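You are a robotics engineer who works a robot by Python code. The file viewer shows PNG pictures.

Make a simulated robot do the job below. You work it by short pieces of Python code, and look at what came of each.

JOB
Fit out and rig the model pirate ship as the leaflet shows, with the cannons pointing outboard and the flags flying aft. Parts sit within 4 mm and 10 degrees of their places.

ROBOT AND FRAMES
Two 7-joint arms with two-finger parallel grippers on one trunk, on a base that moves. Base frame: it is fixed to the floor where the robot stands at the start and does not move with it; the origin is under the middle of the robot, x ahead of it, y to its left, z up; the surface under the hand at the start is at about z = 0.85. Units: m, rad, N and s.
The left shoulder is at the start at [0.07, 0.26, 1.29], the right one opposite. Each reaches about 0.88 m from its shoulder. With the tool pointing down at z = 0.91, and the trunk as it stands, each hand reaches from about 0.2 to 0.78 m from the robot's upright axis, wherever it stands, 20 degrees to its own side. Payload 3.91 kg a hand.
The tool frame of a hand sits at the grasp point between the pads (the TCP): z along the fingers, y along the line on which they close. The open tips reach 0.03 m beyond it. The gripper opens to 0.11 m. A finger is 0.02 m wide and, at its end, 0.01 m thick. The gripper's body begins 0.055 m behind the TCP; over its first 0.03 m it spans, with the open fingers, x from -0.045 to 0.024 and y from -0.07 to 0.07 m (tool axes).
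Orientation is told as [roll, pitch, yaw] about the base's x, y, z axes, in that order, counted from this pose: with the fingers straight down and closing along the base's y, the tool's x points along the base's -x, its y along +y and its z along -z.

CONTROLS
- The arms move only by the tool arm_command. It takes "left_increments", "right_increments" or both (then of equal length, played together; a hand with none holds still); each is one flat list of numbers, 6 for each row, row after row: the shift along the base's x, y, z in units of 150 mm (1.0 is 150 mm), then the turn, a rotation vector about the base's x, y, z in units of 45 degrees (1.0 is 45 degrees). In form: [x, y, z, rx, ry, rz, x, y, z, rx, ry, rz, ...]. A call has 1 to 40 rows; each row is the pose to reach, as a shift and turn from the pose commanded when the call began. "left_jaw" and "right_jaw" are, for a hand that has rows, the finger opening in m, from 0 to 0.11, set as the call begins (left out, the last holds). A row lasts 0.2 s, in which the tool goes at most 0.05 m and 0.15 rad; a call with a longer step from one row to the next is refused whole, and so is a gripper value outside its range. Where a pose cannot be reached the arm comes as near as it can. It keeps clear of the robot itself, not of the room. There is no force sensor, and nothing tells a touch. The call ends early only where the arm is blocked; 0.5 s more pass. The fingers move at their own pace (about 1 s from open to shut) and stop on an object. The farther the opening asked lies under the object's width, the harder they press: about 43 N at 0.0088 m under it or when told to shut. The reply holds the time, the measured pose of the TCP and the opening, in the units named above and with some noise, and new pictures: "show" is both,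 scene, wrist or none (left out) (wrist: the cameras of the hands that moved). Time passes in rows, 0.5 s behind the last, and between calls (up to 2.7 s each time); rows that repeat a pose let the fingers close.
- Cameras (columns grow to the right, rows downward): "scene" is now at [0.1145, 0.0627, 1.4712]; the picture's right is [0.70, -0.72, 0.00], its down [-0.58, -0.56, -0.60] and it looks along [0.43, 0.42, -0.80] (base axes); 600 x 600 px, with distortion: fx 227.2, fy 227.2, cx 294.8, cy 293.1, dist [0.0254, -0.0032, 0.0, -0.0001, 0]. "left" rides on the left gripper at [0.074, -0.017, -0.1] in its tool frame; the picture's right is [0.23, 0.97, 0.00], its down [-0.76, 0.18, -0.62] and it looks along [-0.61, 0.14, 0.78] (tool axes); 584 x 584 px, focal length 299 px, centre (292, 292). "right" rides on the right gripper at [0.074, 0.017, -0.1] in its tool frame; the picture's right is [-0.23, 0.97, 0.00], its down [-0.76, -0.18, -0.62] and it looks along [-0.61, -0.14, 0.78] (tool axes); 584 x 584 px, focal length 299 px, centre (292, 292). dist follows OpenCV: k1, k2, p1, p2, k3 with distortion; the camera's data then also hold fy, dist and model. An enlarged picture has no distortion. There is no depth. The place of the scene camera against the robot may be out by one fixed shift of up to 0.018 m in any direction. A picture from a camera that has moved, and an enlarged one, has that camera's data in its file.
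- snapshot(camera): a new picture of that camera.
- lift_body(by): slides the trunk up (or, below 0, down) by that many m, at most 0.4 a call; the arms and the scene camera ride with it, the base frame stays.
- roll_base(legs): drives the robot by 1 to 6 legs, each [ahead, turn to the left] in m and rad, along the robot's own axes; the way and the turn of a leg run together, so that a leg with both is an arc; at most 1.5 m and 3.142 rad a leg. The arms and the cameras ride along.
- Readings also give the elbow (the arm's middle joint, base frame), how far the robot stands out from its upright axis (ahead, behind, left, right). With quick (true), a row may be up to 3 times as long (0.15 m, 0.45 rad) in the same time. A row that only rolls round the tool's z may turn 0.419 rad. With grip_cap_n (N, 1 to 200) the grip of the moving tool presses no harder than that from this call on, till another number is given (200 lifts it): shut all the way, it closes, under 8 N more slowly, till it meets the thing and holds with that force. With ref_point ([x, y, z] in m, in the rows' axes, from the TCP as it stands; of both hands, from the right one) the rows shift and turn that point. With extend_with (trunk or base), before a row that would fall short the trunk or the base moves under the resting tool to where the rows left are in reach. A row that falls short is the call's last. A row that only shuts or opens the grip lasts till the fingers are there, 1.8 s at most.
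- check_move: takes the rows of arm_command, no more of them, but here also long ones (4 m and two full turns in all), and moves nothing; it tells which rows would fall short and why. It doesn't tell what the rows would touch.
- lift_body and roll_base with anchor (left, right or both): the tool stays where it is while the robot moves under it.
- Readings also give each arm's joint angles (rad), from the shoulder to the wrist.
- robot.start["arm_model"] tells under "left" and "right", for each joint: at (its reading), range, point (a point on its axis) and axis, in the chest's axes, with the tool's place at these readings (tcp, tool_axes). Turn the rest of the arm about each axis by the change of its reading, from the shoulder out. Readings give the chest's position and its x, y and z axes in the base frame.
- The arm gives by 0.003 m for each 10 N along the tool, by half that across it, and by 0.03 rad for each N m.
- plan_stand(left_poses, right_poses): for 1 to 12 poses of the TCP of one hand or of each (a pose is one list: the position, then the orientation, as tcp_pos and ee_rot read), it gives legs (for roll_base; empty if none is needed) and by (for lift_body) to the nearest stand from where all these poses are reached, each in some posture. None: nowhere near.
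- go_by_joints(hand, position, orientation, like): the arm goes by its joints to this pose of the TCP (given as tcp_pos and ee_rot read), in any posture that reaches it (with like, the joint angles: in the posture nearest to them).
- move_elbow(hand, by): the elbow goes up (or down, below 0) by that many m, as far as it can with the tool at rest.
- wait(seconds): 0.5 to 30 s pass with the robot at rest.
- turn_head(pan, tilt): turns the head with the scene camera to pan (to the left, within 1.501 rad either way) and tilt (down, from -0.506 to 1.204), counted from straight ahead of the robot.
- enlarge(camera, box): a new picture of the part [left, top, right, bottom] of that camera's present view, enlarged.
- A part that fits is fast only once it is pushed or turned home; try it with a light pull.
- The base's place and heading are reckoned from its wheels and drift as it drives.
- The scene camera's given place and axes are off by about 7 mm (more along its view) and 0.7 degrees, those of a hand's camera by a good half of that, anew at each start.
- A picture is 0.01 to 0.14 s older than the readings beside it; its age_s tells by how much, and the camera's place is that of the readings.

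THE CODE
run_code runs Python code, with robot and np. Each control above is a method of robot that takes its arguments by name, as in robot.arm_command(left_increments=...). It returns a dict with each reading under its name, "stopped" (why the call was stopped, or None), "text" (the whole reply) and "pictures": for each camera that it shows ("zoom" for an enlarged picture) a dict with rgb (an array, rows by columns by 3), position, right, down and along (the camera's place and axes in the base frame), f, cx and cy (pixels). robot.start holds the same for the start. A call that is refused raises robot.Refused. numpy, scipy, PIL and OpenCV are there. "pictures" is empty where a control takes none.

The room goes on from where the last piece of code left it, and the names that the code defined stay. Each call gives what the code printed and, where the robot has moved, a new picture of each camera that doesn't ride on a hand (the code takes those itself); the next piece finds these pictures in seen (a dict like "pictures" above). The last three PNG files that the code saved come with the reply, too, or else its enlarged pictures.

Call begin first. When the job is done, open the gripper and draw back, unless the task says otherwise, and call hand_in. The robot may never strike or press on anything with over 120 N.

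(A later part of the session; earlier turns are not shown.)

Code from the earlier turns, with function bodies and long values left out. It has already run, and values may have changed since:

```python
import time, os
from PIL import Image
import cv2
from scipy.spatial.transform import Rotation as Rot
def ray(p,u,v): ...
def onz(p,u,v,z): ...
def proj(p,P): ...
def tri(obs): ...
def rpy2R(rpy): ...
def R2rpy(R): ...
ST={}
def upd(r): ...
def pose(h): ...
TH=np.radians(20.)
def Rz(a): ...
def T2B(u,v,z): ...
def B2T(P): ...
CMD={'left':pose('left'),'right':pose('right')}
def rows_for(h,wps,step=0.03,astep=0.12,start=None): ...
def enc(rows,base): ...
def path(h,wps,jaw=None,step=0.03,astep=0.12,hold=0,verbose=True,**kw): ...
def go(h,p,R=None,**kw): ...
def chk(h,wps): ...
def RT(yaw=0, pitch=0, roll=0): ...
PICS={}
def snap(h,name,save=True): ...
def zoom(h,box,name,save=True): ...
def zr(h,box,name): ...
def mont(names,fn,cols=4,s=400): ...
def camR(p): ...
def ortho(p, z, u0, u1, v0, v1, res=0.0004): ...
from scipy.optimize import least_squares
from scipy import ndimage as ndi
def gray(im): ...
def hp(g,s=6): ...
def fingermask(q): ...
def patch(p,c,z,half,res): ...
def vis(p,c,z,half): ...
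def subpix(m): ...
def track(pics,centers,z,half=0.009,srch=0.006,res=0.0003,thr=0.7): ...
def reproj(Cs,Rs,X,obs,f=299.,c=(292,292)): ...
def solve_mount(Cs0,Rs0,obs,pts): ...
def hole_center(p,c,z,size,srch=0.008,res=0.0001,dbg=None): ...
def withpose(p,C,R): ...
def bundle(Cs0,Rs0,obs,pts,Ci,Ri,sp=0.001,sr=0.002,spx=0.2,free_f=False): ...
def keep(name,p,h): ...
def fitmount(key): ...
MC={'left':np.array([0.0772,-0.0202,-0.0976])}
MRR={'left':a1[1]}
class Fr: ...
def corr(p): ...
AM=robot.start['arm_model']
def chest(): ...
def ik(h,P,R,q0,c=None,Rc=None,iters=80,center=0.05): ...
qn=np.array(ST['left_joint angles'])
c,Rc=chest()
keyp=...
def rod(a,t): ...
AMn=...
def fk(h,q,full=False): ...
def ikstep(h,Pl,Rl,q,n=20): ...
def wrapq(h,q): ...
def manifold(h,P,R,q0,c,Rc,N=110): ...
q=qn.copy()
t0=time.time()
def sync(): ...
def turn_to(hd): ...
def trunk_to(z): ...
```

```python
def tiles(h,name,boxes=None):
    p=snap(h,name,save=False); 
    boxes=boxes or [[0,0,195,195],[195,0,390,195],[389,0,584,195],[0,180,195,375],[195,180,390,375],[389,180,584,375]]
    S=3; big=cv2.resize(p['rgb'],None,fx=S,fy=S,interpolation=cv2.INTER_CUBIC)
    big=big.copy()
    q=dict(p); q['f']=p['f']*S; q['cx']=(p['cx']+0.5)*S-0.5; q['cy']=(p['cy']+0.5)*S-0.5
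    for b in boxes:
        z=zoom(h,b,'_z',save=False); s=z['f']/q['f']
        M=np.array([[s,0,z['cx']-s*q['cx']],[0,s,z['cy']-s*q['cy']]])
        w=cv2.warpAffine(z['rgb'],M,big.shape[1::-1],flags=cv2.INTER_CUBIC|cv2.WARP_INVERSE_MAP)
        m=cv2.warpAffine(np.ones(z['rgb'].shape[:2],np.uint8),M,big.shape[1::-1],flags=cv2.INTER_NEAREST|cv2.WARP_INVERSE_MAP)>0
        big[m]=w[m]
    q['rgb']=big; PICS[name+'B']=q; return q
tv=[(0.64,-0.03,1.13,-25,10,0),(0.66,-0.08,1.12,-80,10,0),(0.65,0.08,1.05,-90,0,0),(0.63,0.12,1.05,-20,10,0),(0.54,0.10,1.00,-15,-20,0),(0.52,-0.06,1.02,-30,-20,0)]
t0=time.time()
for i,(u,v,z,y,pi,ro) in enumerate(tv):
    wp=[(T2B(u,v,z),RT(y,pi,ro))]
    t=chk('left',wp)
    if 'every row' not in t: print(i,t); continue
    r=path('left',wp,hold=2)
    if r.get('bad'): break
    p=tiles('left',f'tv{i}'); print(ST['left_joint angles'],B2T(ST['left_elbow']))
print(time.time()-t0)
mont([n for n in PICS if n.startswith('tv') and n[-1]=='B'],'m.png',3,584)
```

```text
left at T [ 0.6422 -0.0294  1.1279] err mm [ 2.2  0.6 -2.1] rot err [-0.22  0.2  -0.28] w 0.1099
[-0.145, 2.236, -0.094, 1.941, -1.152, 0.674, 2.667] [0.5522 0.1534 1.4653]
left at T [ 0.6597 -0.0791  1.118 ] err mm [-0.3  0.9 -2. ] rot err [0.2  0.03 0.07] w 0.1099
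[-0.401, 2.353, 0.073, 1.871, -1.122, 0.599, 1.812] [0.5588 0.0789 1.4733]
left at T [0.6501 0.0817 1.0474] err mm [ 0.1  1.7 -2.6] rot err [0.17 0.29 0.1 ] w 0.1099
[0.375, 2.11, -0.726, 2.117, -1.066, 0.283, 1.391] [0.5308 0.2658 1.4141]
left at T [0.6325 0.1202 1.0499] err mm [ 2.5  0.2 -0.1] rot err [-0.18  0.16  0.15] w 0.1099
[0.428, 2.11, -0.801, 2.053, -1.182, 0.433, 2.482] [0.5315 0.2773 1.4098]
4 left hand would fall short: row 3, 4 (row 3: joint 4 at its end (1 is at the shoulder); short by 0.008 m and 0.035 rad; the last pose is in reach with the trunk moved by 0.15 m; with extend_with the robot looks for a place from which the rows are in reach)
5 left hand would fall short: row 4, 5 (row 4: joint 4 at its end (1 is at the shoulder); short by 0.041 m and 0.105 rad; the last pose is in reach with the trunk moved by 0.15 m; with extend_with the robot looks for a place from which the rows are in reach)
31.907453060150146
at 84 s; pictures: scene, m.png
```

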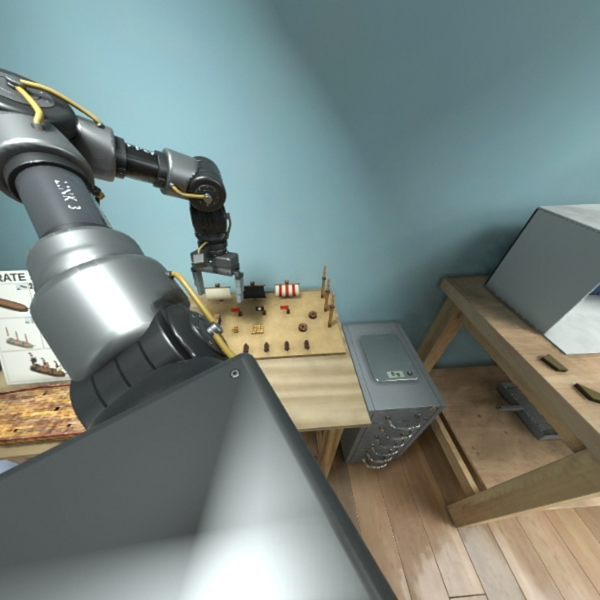

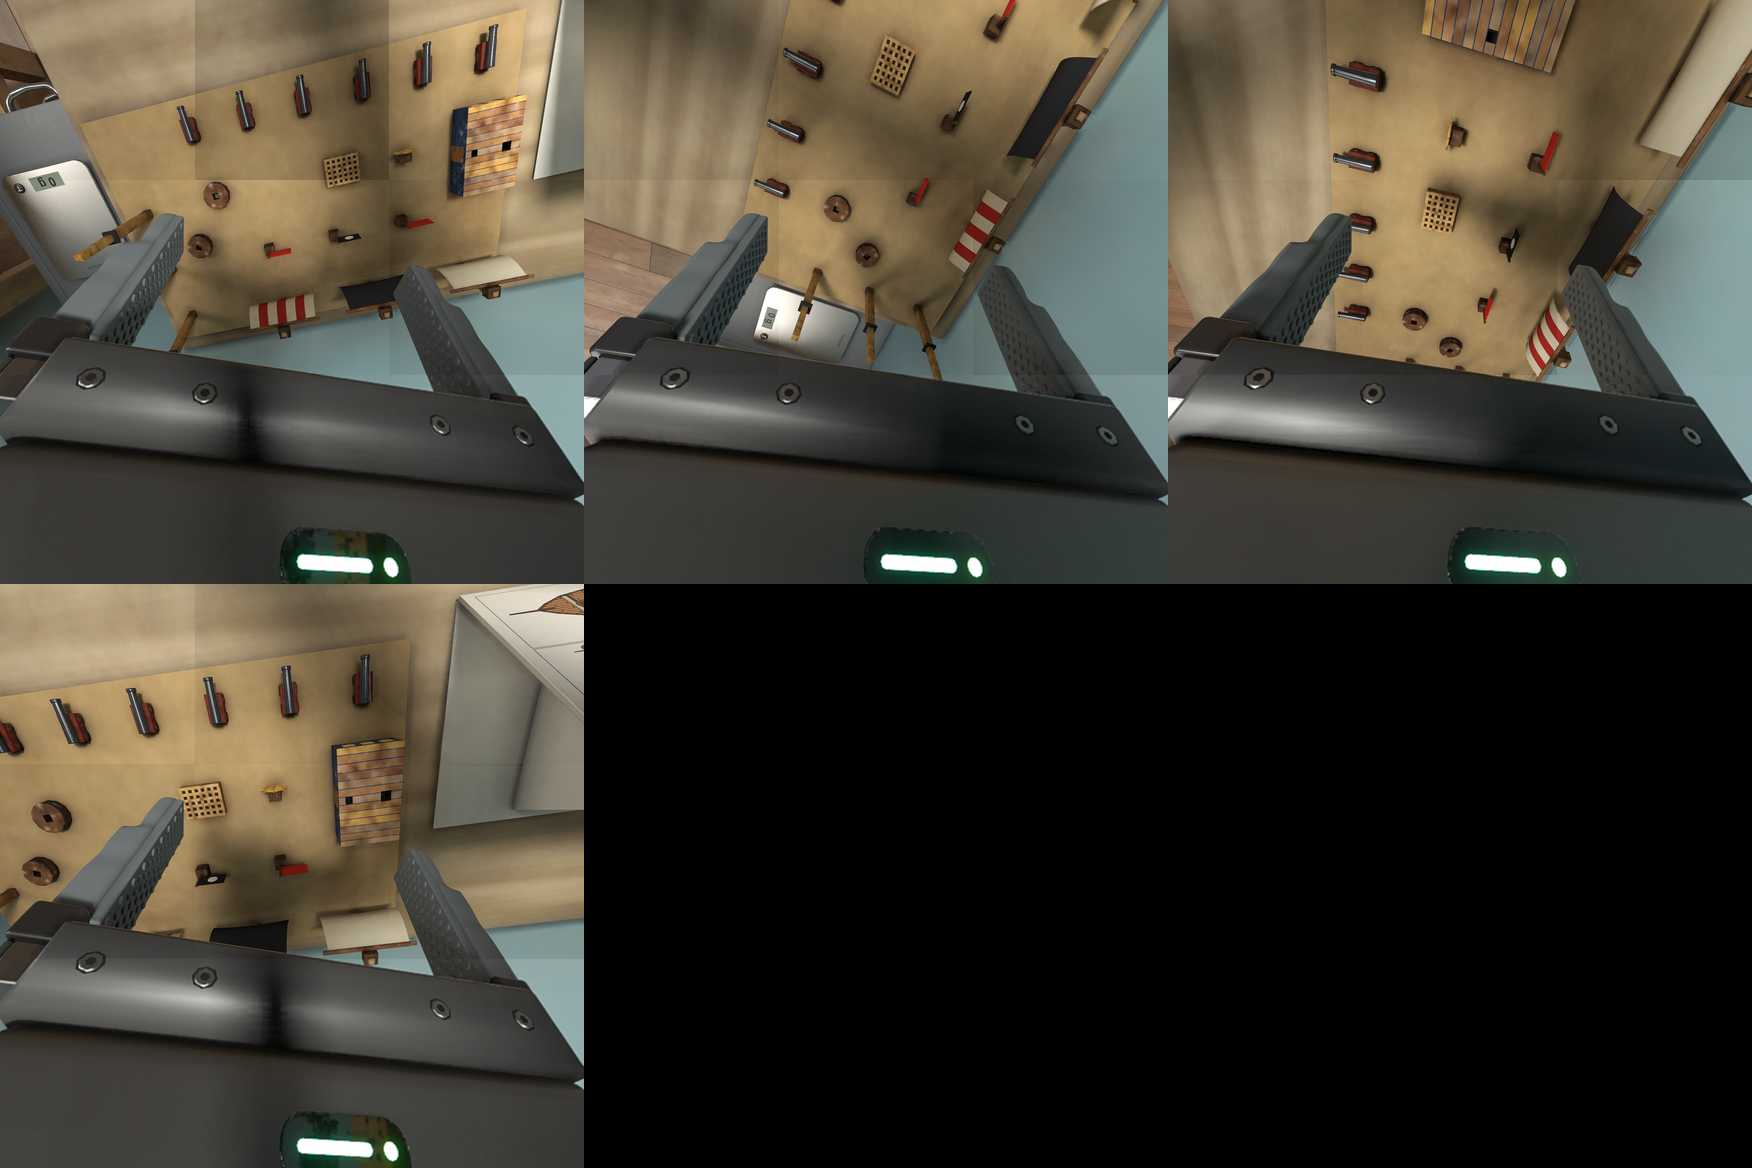

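```python
V=[corr(PICS[f'tv{i}']) for i in range(4)]
D=dict(hatch={0:(342,170),1:(309,65),2:(272,211),3:(203,216)},cabB={0:(506,146),3:(386,212)},cabS={0:(474,153),2:(324,36),3:(348,217)},
nest1={0:(217,195),1:(253,208),2:(247,320),3:(49,234)},nest2={0:(200,246),1:(282,255),2:(282,348),3:(38,289)},
sS={0:(284,332),1:(412,245),2:(396,358)},sB={0:(386,313),1:(495,117),2:(462,266)},sW={0:(492,293),3:(370,374)},m1t={0:(78,258),1:(212,338)},m1b={0:(149,214),1:(234,272)},
trayFL={0:(526,9),3:(410,56)},leafR={3:(459,12)},)
for n,d in D.items():
    if len(d)>1:
        X,e=tri([(V[i],*uv) for i,uv in d.items()]); print(n,B2T(X),e)
VB=[corr(PICS[f'tv{i}B']) for i in range(4)]
Image.fromarray(ortho(VB[0],0.862,0.50,0.85,-0.25,0.32,0.0004)).save('a.png')
Image.fromarray(VB[3]['rgb'][:1150,300:1500]).save('b.png')
Image.fromarray(VB[1]['rgb'][:1150,400:1700]).save('c.png')
```

```text
hatch [0.6366 0.0371 0.868 ] [[0.4, -0.4], [-0.7, 1.0], [-0.4, 0.2], [1.0, 1.0]]
cabB [0.6471 0.2055 0.8931] [[0.0, 0.0], [-0.0, -0.0]]
cabS [0.6468 0.1721 0.8935] [[-0.1, 0.2], [-0.0, 1.4], [0.8, -0.5]]
nest1 [ 0.6327 -0.1119  0.872 ] [[0.1, 0.8], [-0.1, 0.1], [-0.7, 0.3], [1.1, -0.3]]
nest2 [ 0.6873 -0.1534  0.8719] [[0.0, 0.3], [0.6, 0.2], [-0.5, 0.4], [0.5, -0.7]]
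sS [ 0.8    -0.0695  0.9323] [[0.5, 0.2], [-0.0, 0.5], [-0.5, -0.3]]
sB [0.7985 0.0569 0.9361] [[0.3, 0.3], [-0.2, 0.3], [-0.5, -0.2]]
sW [0.7994 0.1815 0.9349] [[-0.2, -0.2], [0.2, 0.3]]
m1t [ 0.6373 -0.2095  0.9992] [[-0.0, 0.0], [0.0, -0.0]]
m1b [ 0.6377 -0.2066  0.8556] [[-0.4, 0.1], [0.1, -0.3]]
trayFL [0.5326 0.2316 0.8591] [[-0.0, 0.1], [0.0, -0.1]]
at 84 s; pictures: a.png, b.png, c.png
```

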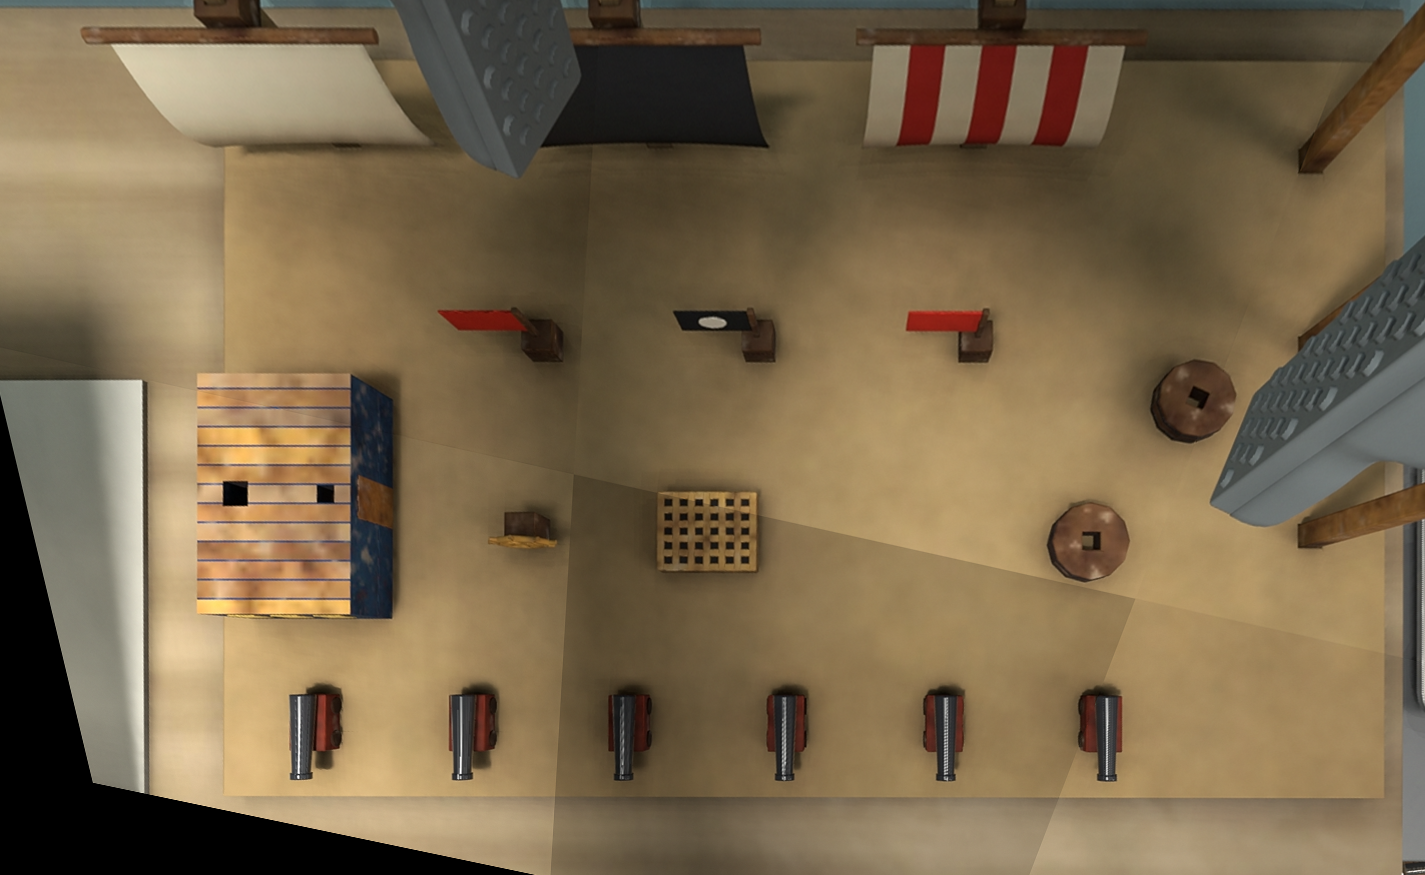

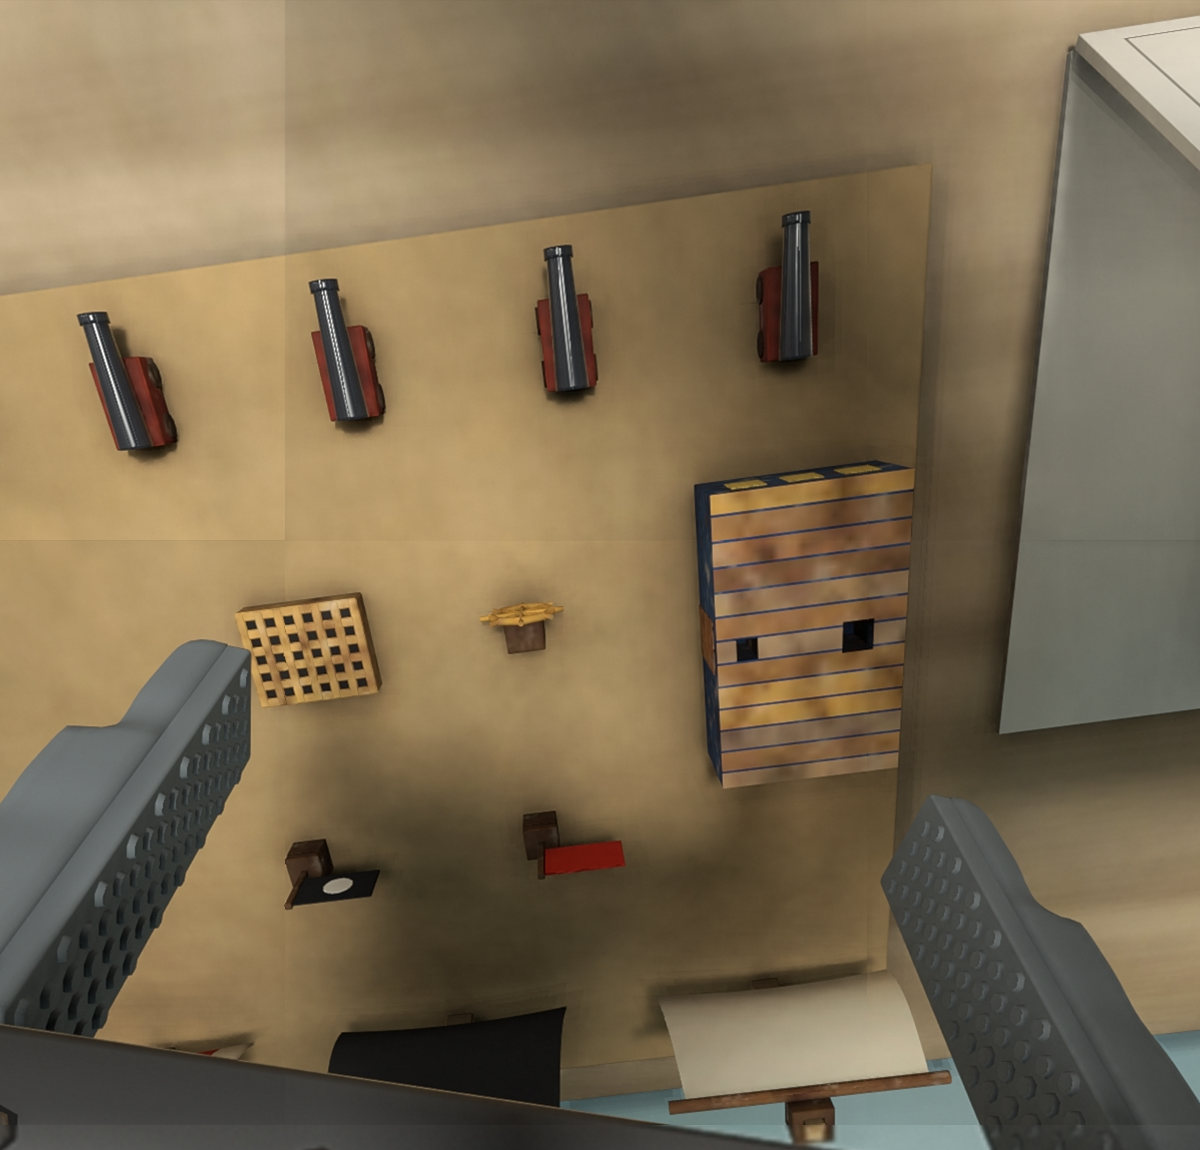

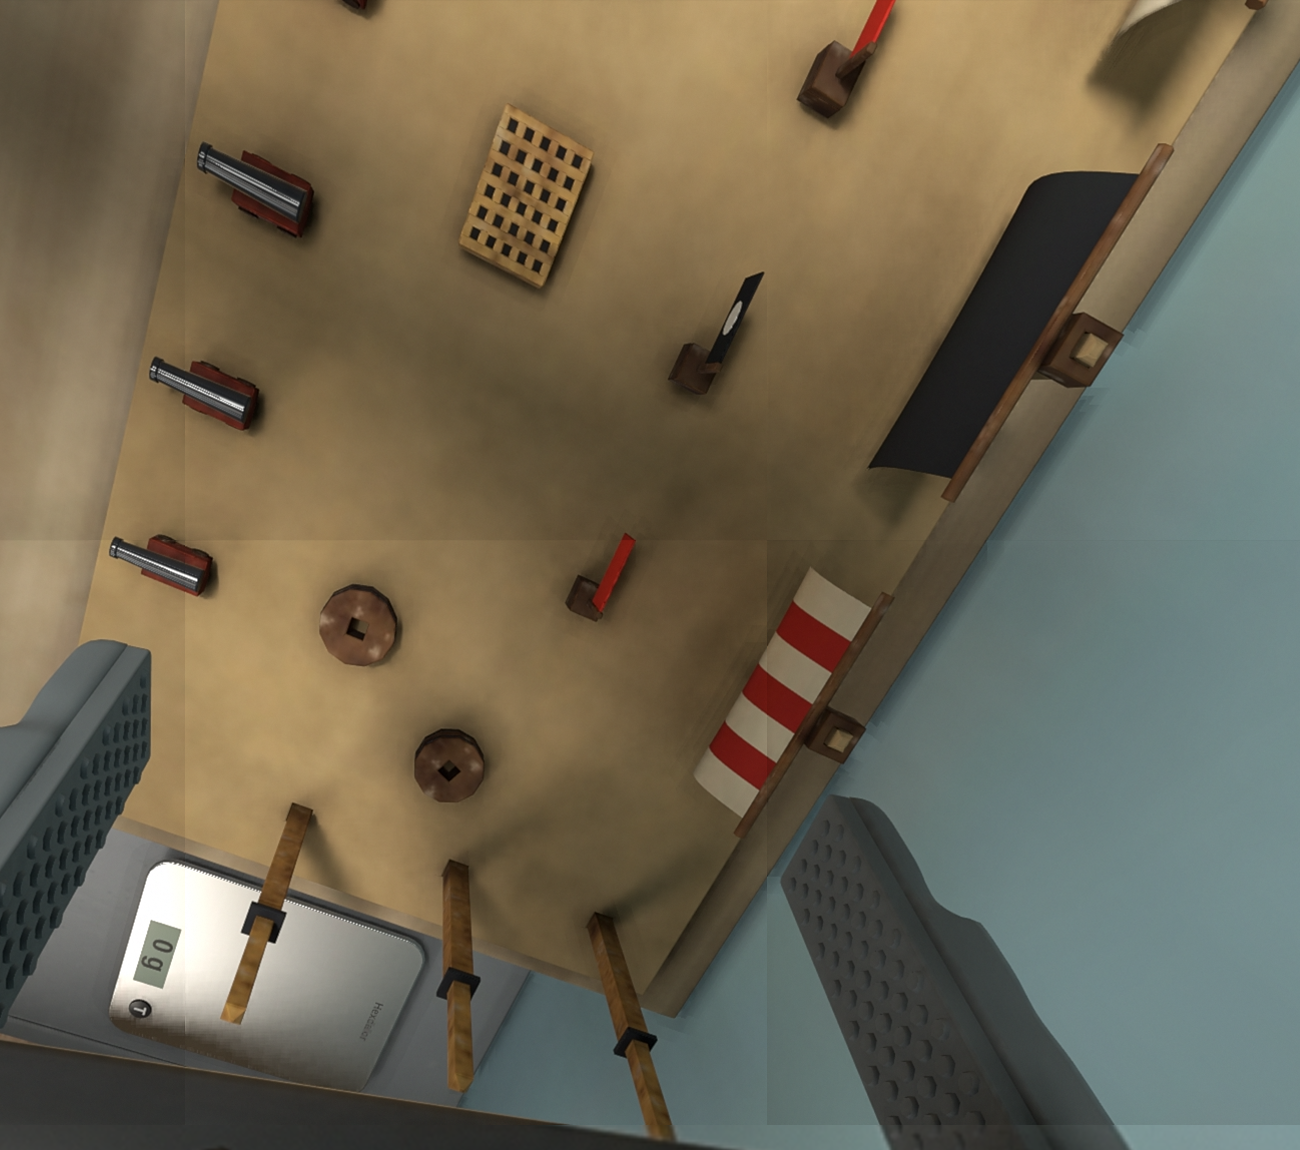

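```python
class Poly:
    # convex solid: vertices V, planes (n,d) with n.x<=d inside, edges E; fit=False -> only occludes
    def __init__(s,V,F,E,fit=True): s.V=np.array(V,float);s.F=F;s.E=E;s.fit=fit
    def tf(s,R,t): return Poly(s.V@R.T+t,s.F,s.E,s.fit)
    def planes(s):
        c=s.V.mean(0);N=[];D=[]
        for f in s.F:
            n=np.cross(s.V[f[1]]-s.V[f[0]],s.V[f[2]]-s.V[f[0]]);n/=np.linalg.norm(n)
            if n@(s.V[f[0]]-c)<0:n=-n
            N.append(n);D.append(n@s.V[f[0]])
        return np.array(N),np.array(D)
def prism(bot,top,fit=True,edges='btv'):
    n=len(bot);V=list(bot)+list(top)
    F=[list(range(n)),list(range(n,2*n))]+[[i,(i+1)%n,n+i] for i in range(n)]
    E=[]
    if 'b' in edges:E+=[(i,(i+1)%n) for i in range(n)]
    if 't' in edges:E+=[(n+i,n+(i+1)%n) for i in range(n)]
    if 'v' in edges:E+=[(i,n+i) for i in range(n)]
    return Poly(V,F,E,fit)
def rect(x0,x1,y0,y1,z): return [(x0,y0,z),(x1,y0,z),(x1,y1,z),(x0,y1,z)]
def box(x0,x1,y0,y1,z0,z1,fit=True,edges='btv'): return prism(rect(x0,x1,y0,y1,z0),rect(x0,x1,y0,y1,z1),fit,edges)
def loop(pts):
    n=len(pts); return Poly(pts,[],[(i,(i+1)%n) for i in range(n)])
def seg(a,b): return Poly([a,b],[],[(0,1)])
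def segs_of(M): return np.array([[m.V[a],m.V[b]] for m in M if m.fit for a,b in m.E])
def visible(C,P,M,eps=0.0003):
    d=P-C;L=np.linalg.norm(d,axis=1);d=d/L[:,None];ok=np.ones(len(P),bool)
    for m in M:
        if not m.F: continue
        N,D=m.planes(); D=D-0.00003; den=d@N.T; num=D-N@C
        with np.errstate(divide='ignore',invalid='ignore'): t=num/den
        t0=np.where(den<0,t,-1e9).max(1);t1=np.where(den>0,t,1e9).min(1)
        ok&=~((t0<t1)&(t0<L-eps)&(t1>0))
    return ok
def samples(p,M,occ=(),spacing=6):
    S=segs_of(M);a=proj(p,S[:,0]);b=proj(p,S[:,1]);idx=[];ts=[]
    for i in range(len(S)):
        L=np.linalg.norm(b[i]-a[i])
        if L<6: continue
        n=min(max(1,int((L-6)/spacing)),60); t=3/L+(np.arange(n)+0.5)/n*(1-6/L); idx+=[i]*n;ts+=list(t)
    idx=np.array(idx);ts=np.array(ts);P=S[idx,0]+(S[idx,1]-S[idx,0])*ts[:,None]
    q=proj(p,P);H,W=p['rgb'].shape[:2]
    ok=visible(p['position'],P,list(M)+list(occ))&(q[:,0]>4)&(q[:,1]>4)&(q[:,0]<W-5)&(q[:,1]<H-5)
    d=(b-a)[idx];d/=np.linalg.norm(d,axis=1)[:,None]
    return idx[ok],ts[ok],q[ok],d[ok]
def find_edges(p,q,d,k,minstr=2.0):
    if 'sq' not in p: p['sq']=(np.sqrt(p['rgb'].astype(np.float32)+10)*18).astype(np.float32)
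    n=np.c_[-d[:,1],d[:,0]];s=np.arange(-k-4,k+4.01,0.5);prof=0
    for w in(-3,-1.5,0,1.5,3):
        X=(q[:,None,:]+n[:,None,:]*s[None,:,None]+d[:,None,:]*w).astype(np.float32)
        prof=prof+cv2.remap(p['sq'],X[...,0],X[...,1],cv2.INTER_LINEAR,borderMode=cv2.BORDER_REPLICATE)/5
    g=np.linalg.norm(ndi.gaussian_filter1d(prof,1.8,axis=1,order=1),axis=2)*2
    pk=(g[:,1:-1]>=g[:,:-2])&(g[:,1:-1]>=g[:,2:])&(np.abs(s[1:-1])<=k)
    sc=np.where(pk,g[:,1:-1]*np.exp(-0.5*(s[1:-1]/(0.8*k))**2),0); j=sc.argmax(1)+1;r=np.arange(len(q))
    a,b,c=g[r,j-1],g[r,j],g[r,j+1]; off=s[j]+0.5*np.clip((a-c)/(2*(a-2*b+c)-1e-9),-1,1)
    st=np.where(sc.max(1)>0,b,0)
    return q+n*off[:,None],n,np.where(st>minstr,np.minimum(st/8,1),0)
def fit(model,x0,pics,ks=(12,8,5,3,2),sig=None,occ=None,cam=None,verbose=True,spacing=6):
    # model(x,i)->list of Poly in world; cam(x,i)->pic with changed pose; sig: prior sd per param
    x0=np.array(x0,float);x=x0.copy();sig=np.array(sig if sig is not None else [1e3]*len(x),float);free=sig>0
    cam=cam or (lambda x,i:pics[i])
    for k in ks:
        D=[]
        for i,p0 in enumerate(pics):
            p=cam(x,i); idx,ts,q,d=samples(p,model(x,i),occ(x,i) if occ else (),spacing)
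            if len(idx)==0: D.append(None);continue
            e,n,w=find_edges(p0,q,d,k); D.append((idx,ts,e,n,w))
        def res(y,raw=False):
            xx=x.copy();xx[free]=y;out=[]
            for i,dd in enumerate(D):
                if dd is None: continue
                idx,ts,e,n,w=dd;S=segs_of(model(xx,i));P=S[idx,0]+(S[idx,1]-S[idx,0])*ts[:,None]
                r=((proj(cam(xx,i),P)-e)*n).sum(1)
                if raw: out.append(r[w>0]); continue
                c=max(0.5,k/4); out.append(w*np.sign(r)*np.sqrt(c*c*np.log1p((r/c)**2))/0.7)
            return np.concatenate(out+([] if raw else [(y-x0[free])/sig[free]]))
        s=least_squares(res,x[free],diff_step=None,x_scale='jac',max_nfev=12); x[free]=s.x
    r=res(x[free],True); sd=np.zeros(len(x)); sd[free]=np.sqrt(np.diag(np.linalg.pinv(s.jac.T@s.jac)))
    if verbose: print('fit',np.round(x,3),'sd',np.round(sd,3),'n',len(r),'med px',round(float(np.median(np.abs(r))),2))
    return x
def overlay(p,M,occ=(),fn=None,scale=1.5,crop=None,flip=True,col=(0,255,0)):
    im=p['rgb']; g=(255*(im/255.)**0.75).astype(np.uint8); g=cv2.resize(g,None,fx=scale,fy=scale,interpolation=cv2.INTER_CUBIC)
    if M:
        idx,ts,q,d=samples(p,M,occ,spacing=4); q=(q+0.5)*scale-0.5
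        for a in q: cv2.circle(g,(int(round(a[0]*16)),int(round(a[1]*16))),12,col,-1,cv2.LINE_AA,4)
        if crop and len(q):
            lo=np.maximum(q.min(0)-crop,0).astype(int);hi=(q.max(0)+crop).astype(int); g=g[lo[1]:hi[1],lo[0]:hi[0]]
    if flip: g=g[::-1,::-1]
    if fn: Image.fromarray(g).save(fn)
    return g
def hcat(ims,fn,H=None):
    H=H or max(i.shape[0] for i in ims)
    o=np.hstack([cv2.resize(i,(int(i.shape[1]*H/i.shape[0]),H),interpolation=cv2.INTER_CUBIC) for i in ims]); Image.fromarray(o).save(fn)
def jaw(h,w,hold=1,**kw): return path(h,[CMD[h]],jaw=w,hold=hold,**kw)
FP={}
for w in(0.06,0.02,0.0):
    jaw('left',w,hold=3); FP[w]=zoom('left',[170,150,430,410],f'fg{w}',save=False); FP[w]['w']=ST['left_gripper_width']
hcat([overlay(FP[w],None,flip=False) for w in FP],'m.png',700)
```

```text
left at T [0.6322 0.1198 1.0494] err mm [ 2.2 -0.2 -0.6] rot err [-0.14  0.26  0.04] w 0.0603
left at T [0.6323 0.1206 1.0496] err mm [ 2.3  0.6 -0.4] rot err [-0.14  0.26  0.04] w 0.0205
left at T [0.6317 0.1202 1.0504] err mm [1.7 0.2 0.4] rot err [-0.14  0.26  0.04] w 0.0001
at 88 s; pictures: scene
```

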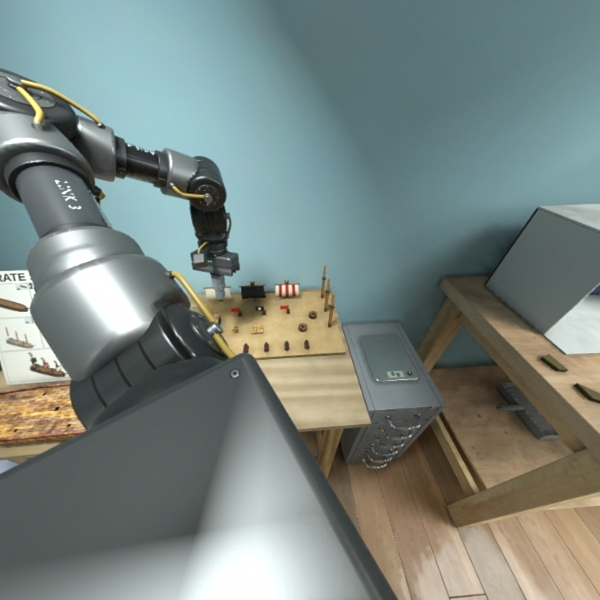

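View /workdir/runs/start0/m.png

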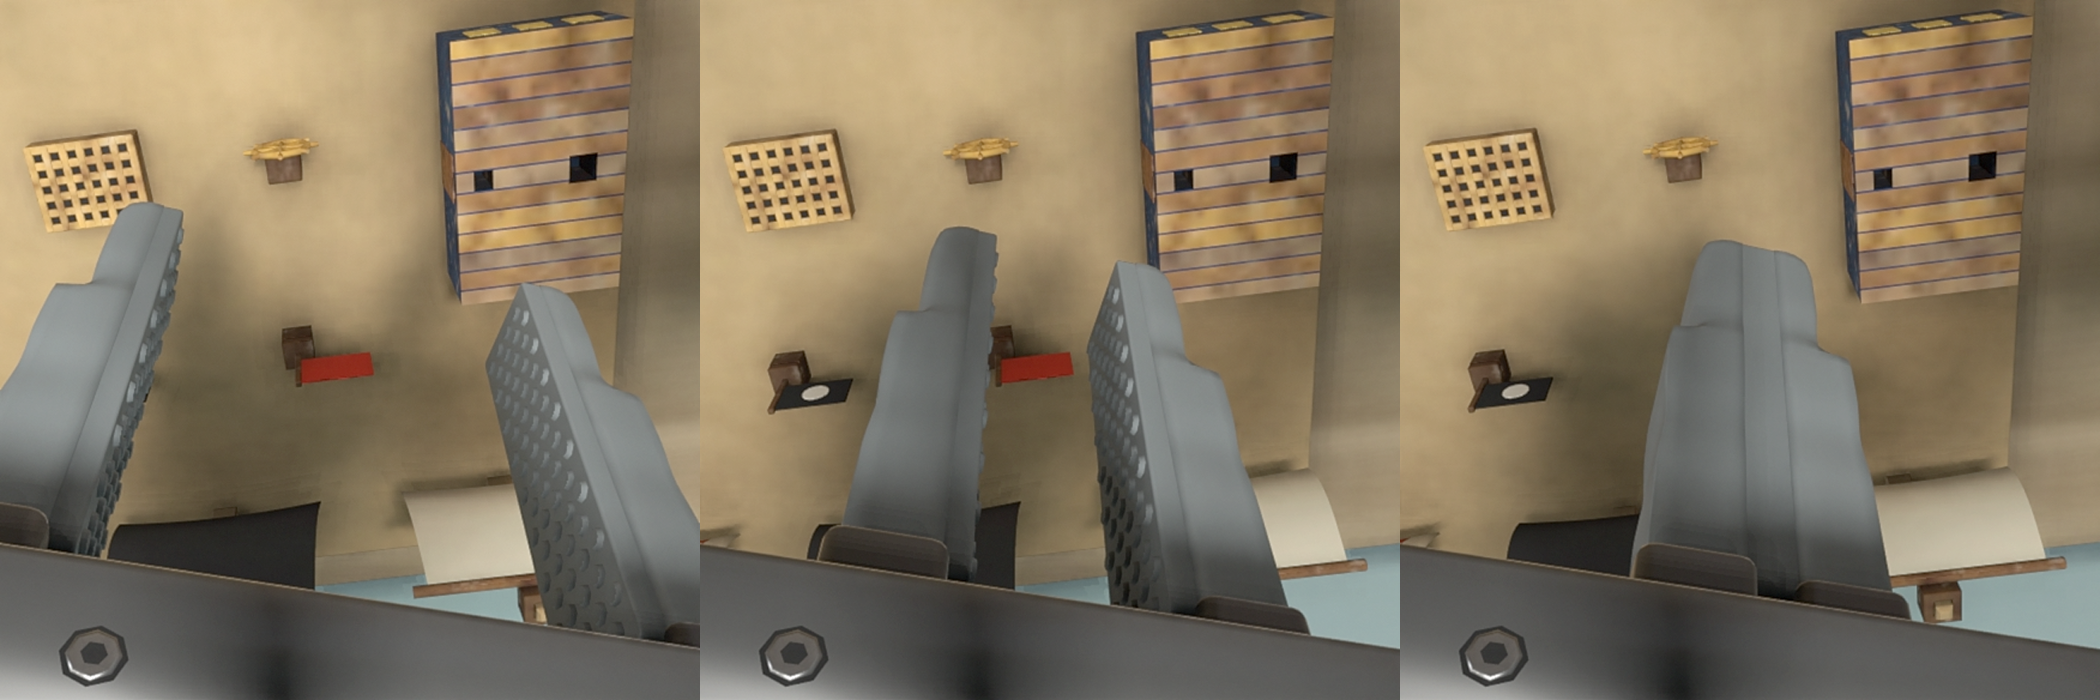

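```python
def intool(p,h=None):
    h=h or p['hand']; return withpose(p,MC[h],MRR[h])
def sh(p,dy): return withpose(p,p['position']-[0,dy,0],camR(p))
k=584/700
A,B,Cc=intool(FP[0.06]),intool(FP[0.02]),intool(PICS['tv3B'])
print(tri([(sh(A,0.03015),525*k,283*k),(sh(B,0.01025),420*k,262*k),(sh(Cc,0.055),1235,797)]))
print(tri([(sh(A,0.03015),486*k,366*k),(sh(B,0.01025),388*k,347*k),(sh(Cc,0.055),1181,882)]))
print(tri([(sh(A,-0.03015),182*k,209*k),(sh(B,-0.01025),296*k,234*k),(sh(Cc,-0.055),550,652)]))
def fingers(w,fit=False):
    M=[]
    for s in(1,-1):
        a,b=sorted([s*w/2,s*(w/2+0.0095)]); M.append(box(-0.0105,0.0105,a,b,0.005,0.03,fit))
        a,b=sorted([s*w/2,s*(w/2+0.0145)]); M.append(box(-0.0105,0.0105,a,b,-0.055,0.005,fit))
    M.append(box(-0.045,0.024,-0.07,0.07,-0.085,-0.055,fit))
    return M
hcat([overlay(intool(FP[w]),fingers(FP[w]['w'],True),flip=False) for w in (0.06,0.0)],'m.png',900)
```

```text
(array([0.0101, 0.0013, 0.0281]), [[-0.1, 0.8], [-0.1, -0.1], [0.2, -0.9]])
(array([-0.0098,  0.0011,  0.029 ]), [[-0.4, -0.3], [0.3, -0.3], [0.2, 0.8]])
(array([ 0.0096, -0.0008,  0.0295]), [[0.6, 1.2], [-0.4, 0.2], [-0.2, -2.0]])
at 88 s; pictures: m.png
```

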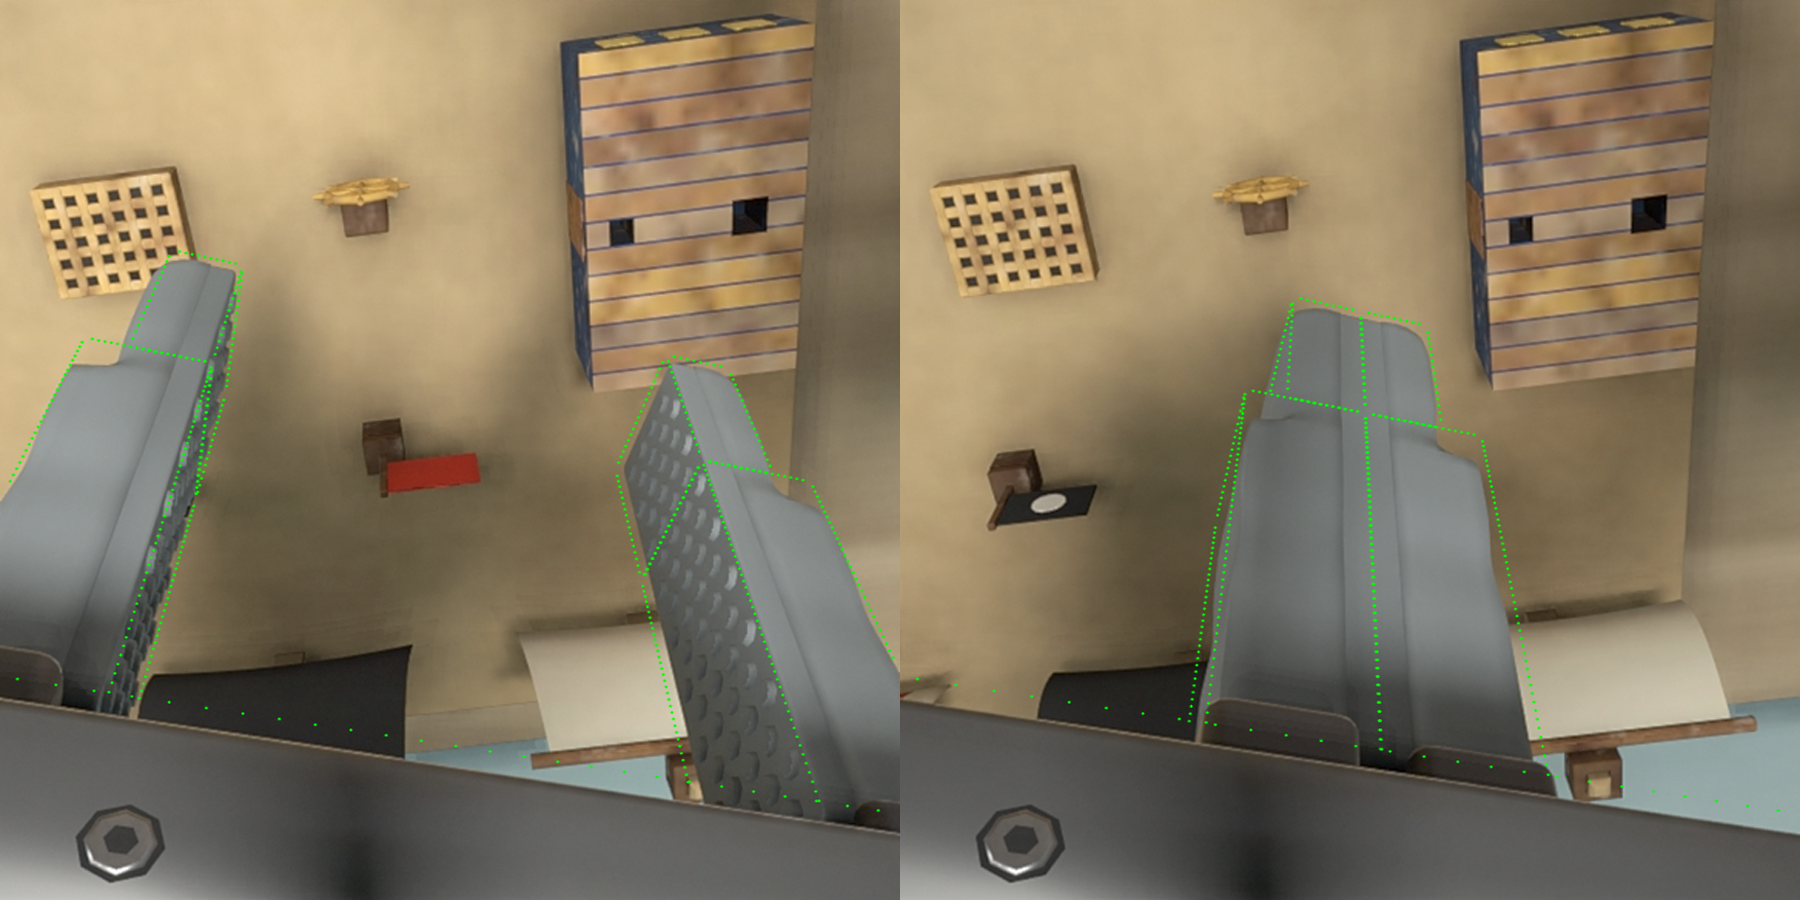

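```python
mm=1e-3
def place(M,R,t): return [m.tf(R,t) for m in M]
def scale_mm(M): return [Poly(m.V*mm,m.F,m.E,m.fit) for m in M]
def cabin_model(W=88,y0=-39,y1=16,Hh=34,hb=8.9,hs=6,ys=-33.4,bottom=True):
    return scale_mm([box(-W/2,W/2,y0,y1,0,Hh,edges='btv' if bottom else 'tv'),loop(rect(-hb/2,hb/2,-hb/2,hb/2,Hh+.01)),loop(rect(-hs/2,hs/2,ys-hs/2,ys+hs/2,Hh+.01))])
def hatch_model(W=31,L=39,Hh=9,pu=5.6,pv=5.9,hu=3,hv=3,bottom=True):
    M=[box(-W/2,W/2,-L/2,L/2,0,Hh,edges='btv' if bottom else 'tv')]
    for i in range(5):
        for j in range(6):
            a,b=(i-2)*pu,(j-2.5)*pv; M.append(loop(rect(a-hu/2,a+hu/2,b-hv/2,b+hv/2,Hh+.01)))
    return scale_mm(M)
def onT(M,u,v,z,yaw=0): return place(M,Rz(TH+np.radians(yaw)),T2B(u*mm,v*mm,z*mm))
def dcam(p,d):
    return withpose(p,p['position']+np.array(d[:3])*mm,Rot.from_rotvec(np.radians(d[3:6])).as_matrix()@camR(p))
def fing_world(p,w=0.11):
    R=camR(p)@MRR[p['hand']].T; return place(fingers(w),R,p['position']-R@MC[p['hand']])
def mdl(x,i): return onT(cabin_model(*x[4:11]),*x[0:4])+onT(hatch_model(*x[14:21]),x[11],x[12],x[2],x[13])
x0=[647.1,205.5,859,0, 88,-39,16.5,34,8.9,6,-33.4, 636.6,37.1,0, 31,39,9,5.6,5.9,3,3]+[0]*24
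sg=[3,3,3,1, 3,3,3,3,1,1,1, 3,3,1, 3,3,3,1,1,1,1]+[0.6,0.6,0.5,0.05,0.05,0.07]*4
t0=time.time()
x=fit(mdl,x0,VB,ks=(6,4,3,2),sig=sg,cam=lambda x,i:dcam(VB[i],x[21+6*i:27+6*i]),occ=lambda x,i:fing_world(VB[i]),spacing=10)
print(time.time()-t0)
VC=[dcam(VB[i],x[21+6*i:27+6*i]) for i in range(4)]
hcat([overlay(VC[i],mdl(x,i),fing_world(VB[i]),crop=20) for i in (0,3)],'m.png',520); xch=x
```

```text
fit [647.119 205.776 862.985  -0.039  89.5   -38.698  14.193  26.265   9.155   6.548 -33.541 636.445  37.758  -0.055  30.974  39.184   5.234   5.66
   6.063   2.757   3.037  -0.534   0.418   1.237   0.057   0.029   0.074   0.103   0.484   0.061   0.023  -0.004   0.008   0.671  -0.385  -1.276
  -0.02   -0.005  -0.109  -0.221  -0.549  -0.132  -0.016   0.003   0.035] sd [0.366 0.572 1.08  0.067 0.296 0.182 0.13  0.289 0.143 0.107 0.203 0.344 0.338 0.08  0.11  0.145 0.369 0.023 0.02  0.045 0.033 0.386 0.442 0.369
 0.044 0.044 0.042 0.404 0.415 0.425 0.046 0.046 0.063 0.363 0.448 0.328 0.045 0.047 0.045 0.385 0.381 0.314 0.044 0.046 0.044] n 907 med px 0.17
11.55101728439331
at 88 s; pictures: none, as the robot has not moved
```

```python
def vcat(ims,fn,W=1400):
    o=np.vstack([cv2.resize(i,(W,int(i.shape[0]*W/i.shape[1])),interpolation=cv2.INTER_CUBIC) for i in ims]); Image.fromarray(o).save(fn); print(o.shape)
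overlay(VC[0],mdl(x,0),fing_world(VB[0]),crop=20,fn='a.png',scale=2);overlay(VC[3],mdl(x,3),fing_world(VB[3]),crop=20,fn='b.png',scale=2);overlay(VC[2],mdl(x,2),fing_world(VB[2]),crop=20,fn='c.png',scale=2)
```

```text
at 88 s; pictures: a.png, b.png, c.png
```

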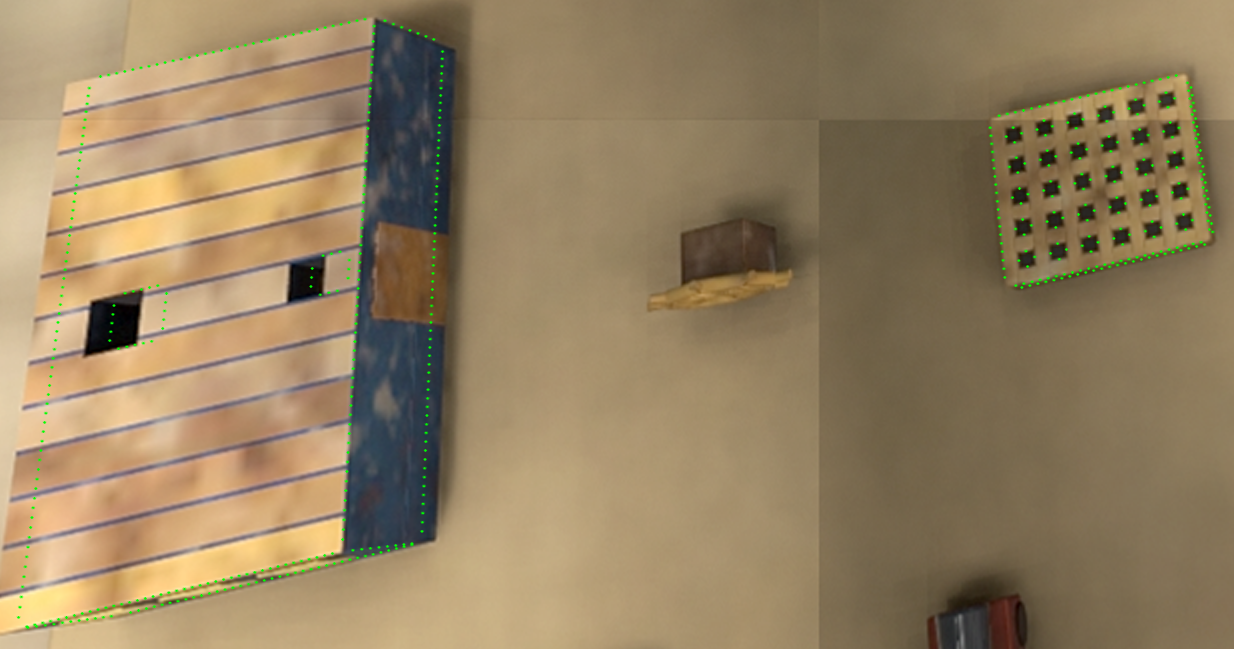

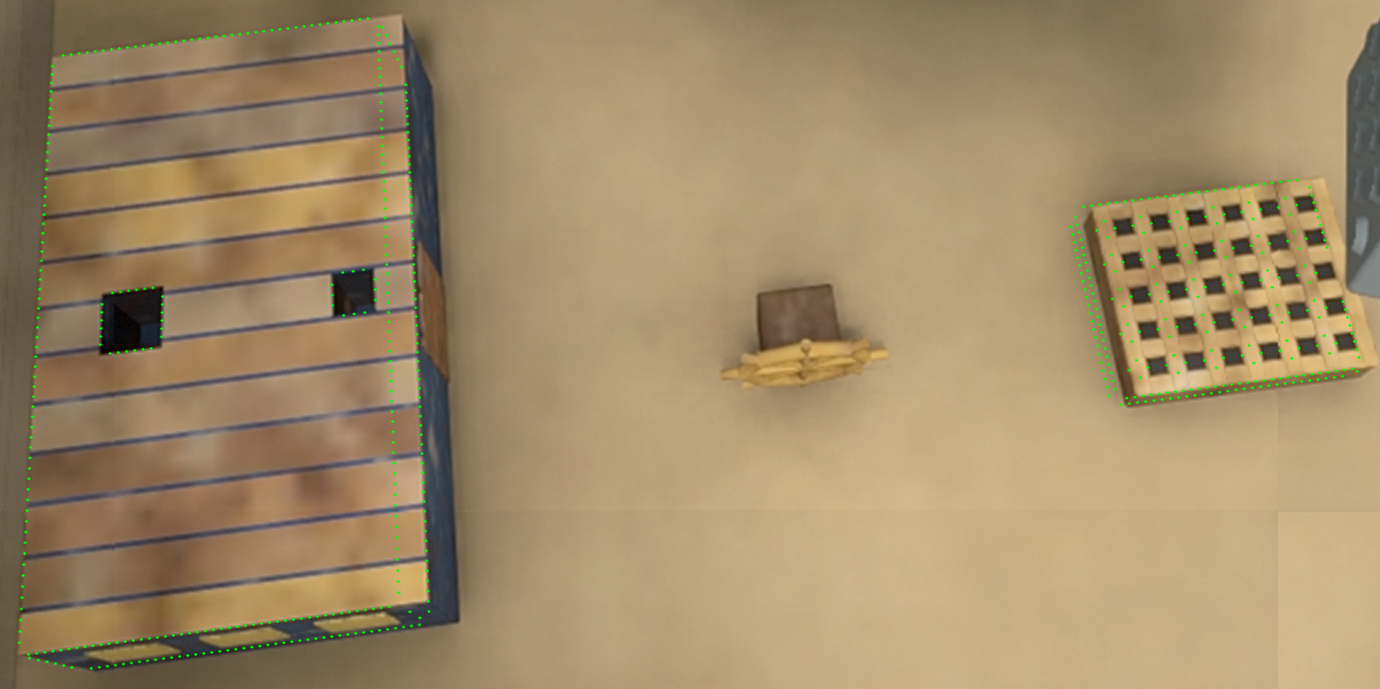

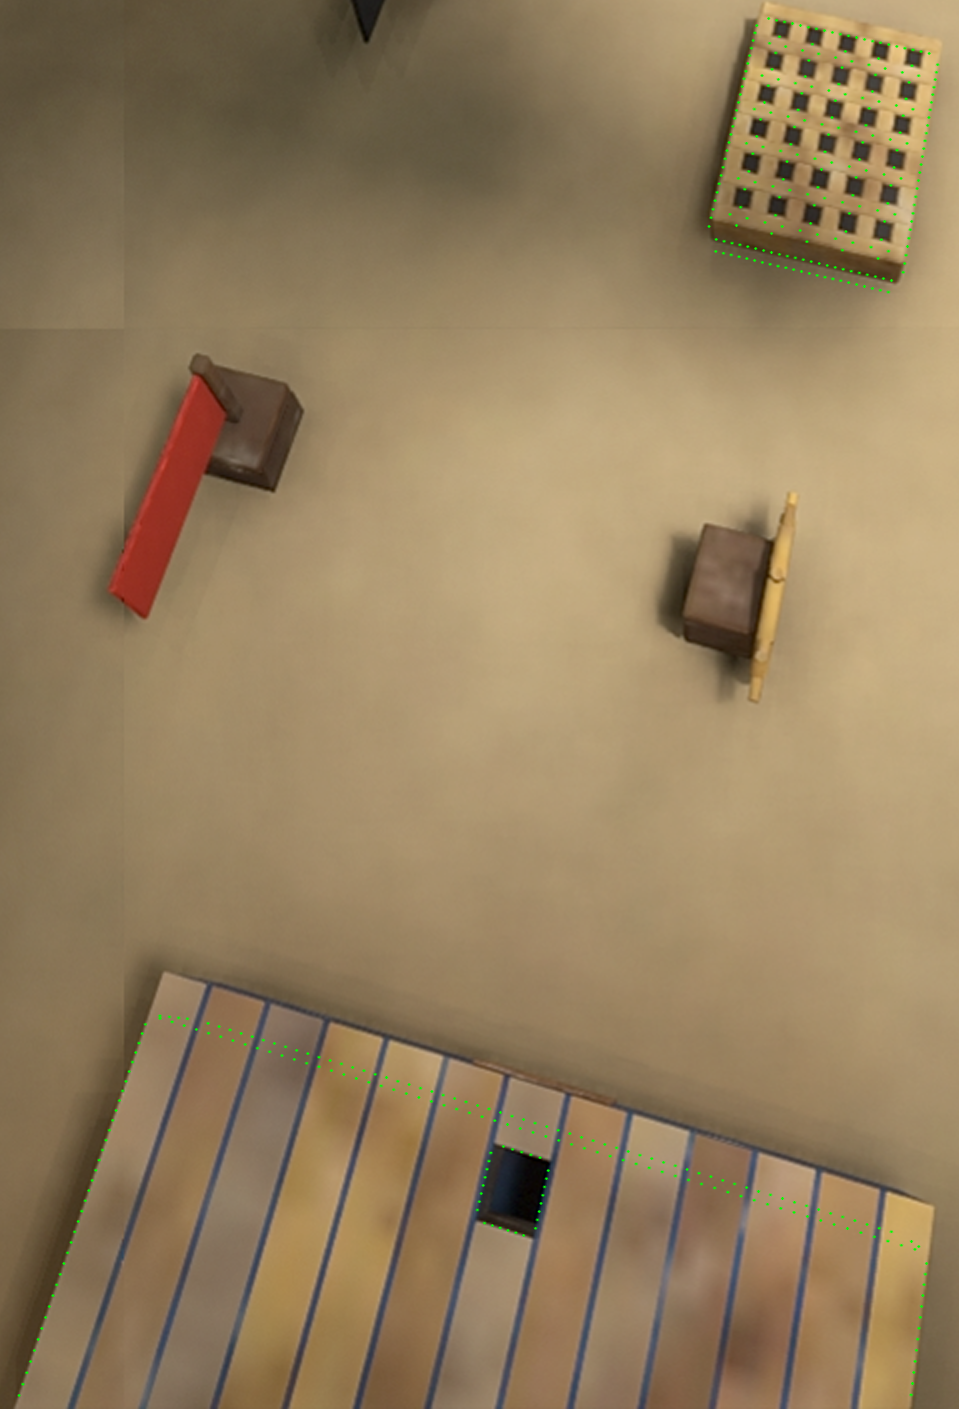

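```python
def mdl0(x,i): return onT(cabin_model(*x[4:11],bottom=False),*x[0:4])+onT(hatch_model(*x[14:21],bottom=False)[:1],x[11],x[12],x[2],x[13])
x0=[647.1,205.5,860,0, 88,-42.5,14,33,9,6.5,-33.4, 636.6,36.6,0, 31,39,11,5.66,6.06,2.8,3]+[0]*24
sg0=[3,3,0,1, 3,3,3,3,1,1,1, 3,3,1, 3,3,3,0,0,0,0]+[0.6,0.6,0.5,0.05,0.05,0.07]*4
cf=lambda x,i:dcam(VB[i],x[21+6*i:27+6*i]); oc=lambda x,i:fing_world(VB[i])
x=fit(mdl0,x0,VB,ks=(10,6,4,3),sig=sg0,cam=cf,occ=oc,spacing=10)
xs=x.copy(); xs[21:]=0
x=fit(mdl,x,VB,ks=(4,3,2),sig=sg,cam=cf,occ=oc,spacing=10)
VC=[cf(x,i) for i in range(4)]; xch=x
overlay(VC[0],mdl(x,0),fing_world(VB[0]),crop=20,fn='a.png',scale=2);overlay(VC[3],mdl(x,3),fing_world(VB[3]),crop=20,fn='b.png',scale=2);
```

```text
fit [646.438 205.405 860.     -0.044  88.097 -42.167  13.974  33.913   8.989   6.504 -33.118 636.208  36.324  -0.117  30.678  38.611  11.288   5.66
   6.06    2.8     3.     -0.173   0.207   0.292   0.004  -0.008   0.051   0.087  -0.17   -0.116  -0.008  -0.004   0.003   0.264  -0.382  -0.868
   0.006   0.004  -0.031  -0.142   0.374   0.659  -0.01    0.007  -0.01 ] sd [0.361 0.541 0.    0.05  0.274 0.156 0.1   0.906 0.119 0.097 0.145 0.343 0.338 0.121 0.102 0.126 0.958 0.    0.    0.    0.    0.384 0.436 0.367
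 0.042 0.043 0.043 0.402 0.413 0.44  0.046 0.046 0.067 0.36  0.436 0.316 0.045 0.047 0.044 0.381 0.369 0.305 0.043 0.046 0.044] n 466 med px 0.12
fit [646.483 205.48  862.165  -0.049  88.262 -42.211  13.994  31.253   8.999   6.473 -33.152 636.161  36.196  -0.05   30.705  38.721   9.156   5.603
   6.006   2.712   3.074  -0.231   0.143   0.227  -0.011  -0.02    0.047   0.189  -0.307  -0.153  -0.013  -0.008   0.012   0.261  -0.228  -0.814
  -0.025   0.001  -0.029  -0.182   0.424   0.648  -0.038   0.014  -0.015] sd [0.36  0.549 1.022 0.047 0.28  0.161 0.106 0.163 0.124 0.1   0.15  0.341 0.333 0.067 0.106 0.129 0.164 0.02  0.02  0.031 0.031 0.38  0.436 0.351
 0.042 0.042 0.04  0.401 0.412 0.408 0.046 0.046 0.062 0.358 0.437 0.31  0.037 0.046 0.041 0.379 0.369 0.295 0.041 0.043 0.041] n 1103 med px 0.1
at 88 s; pictures: a.png, b.png
```

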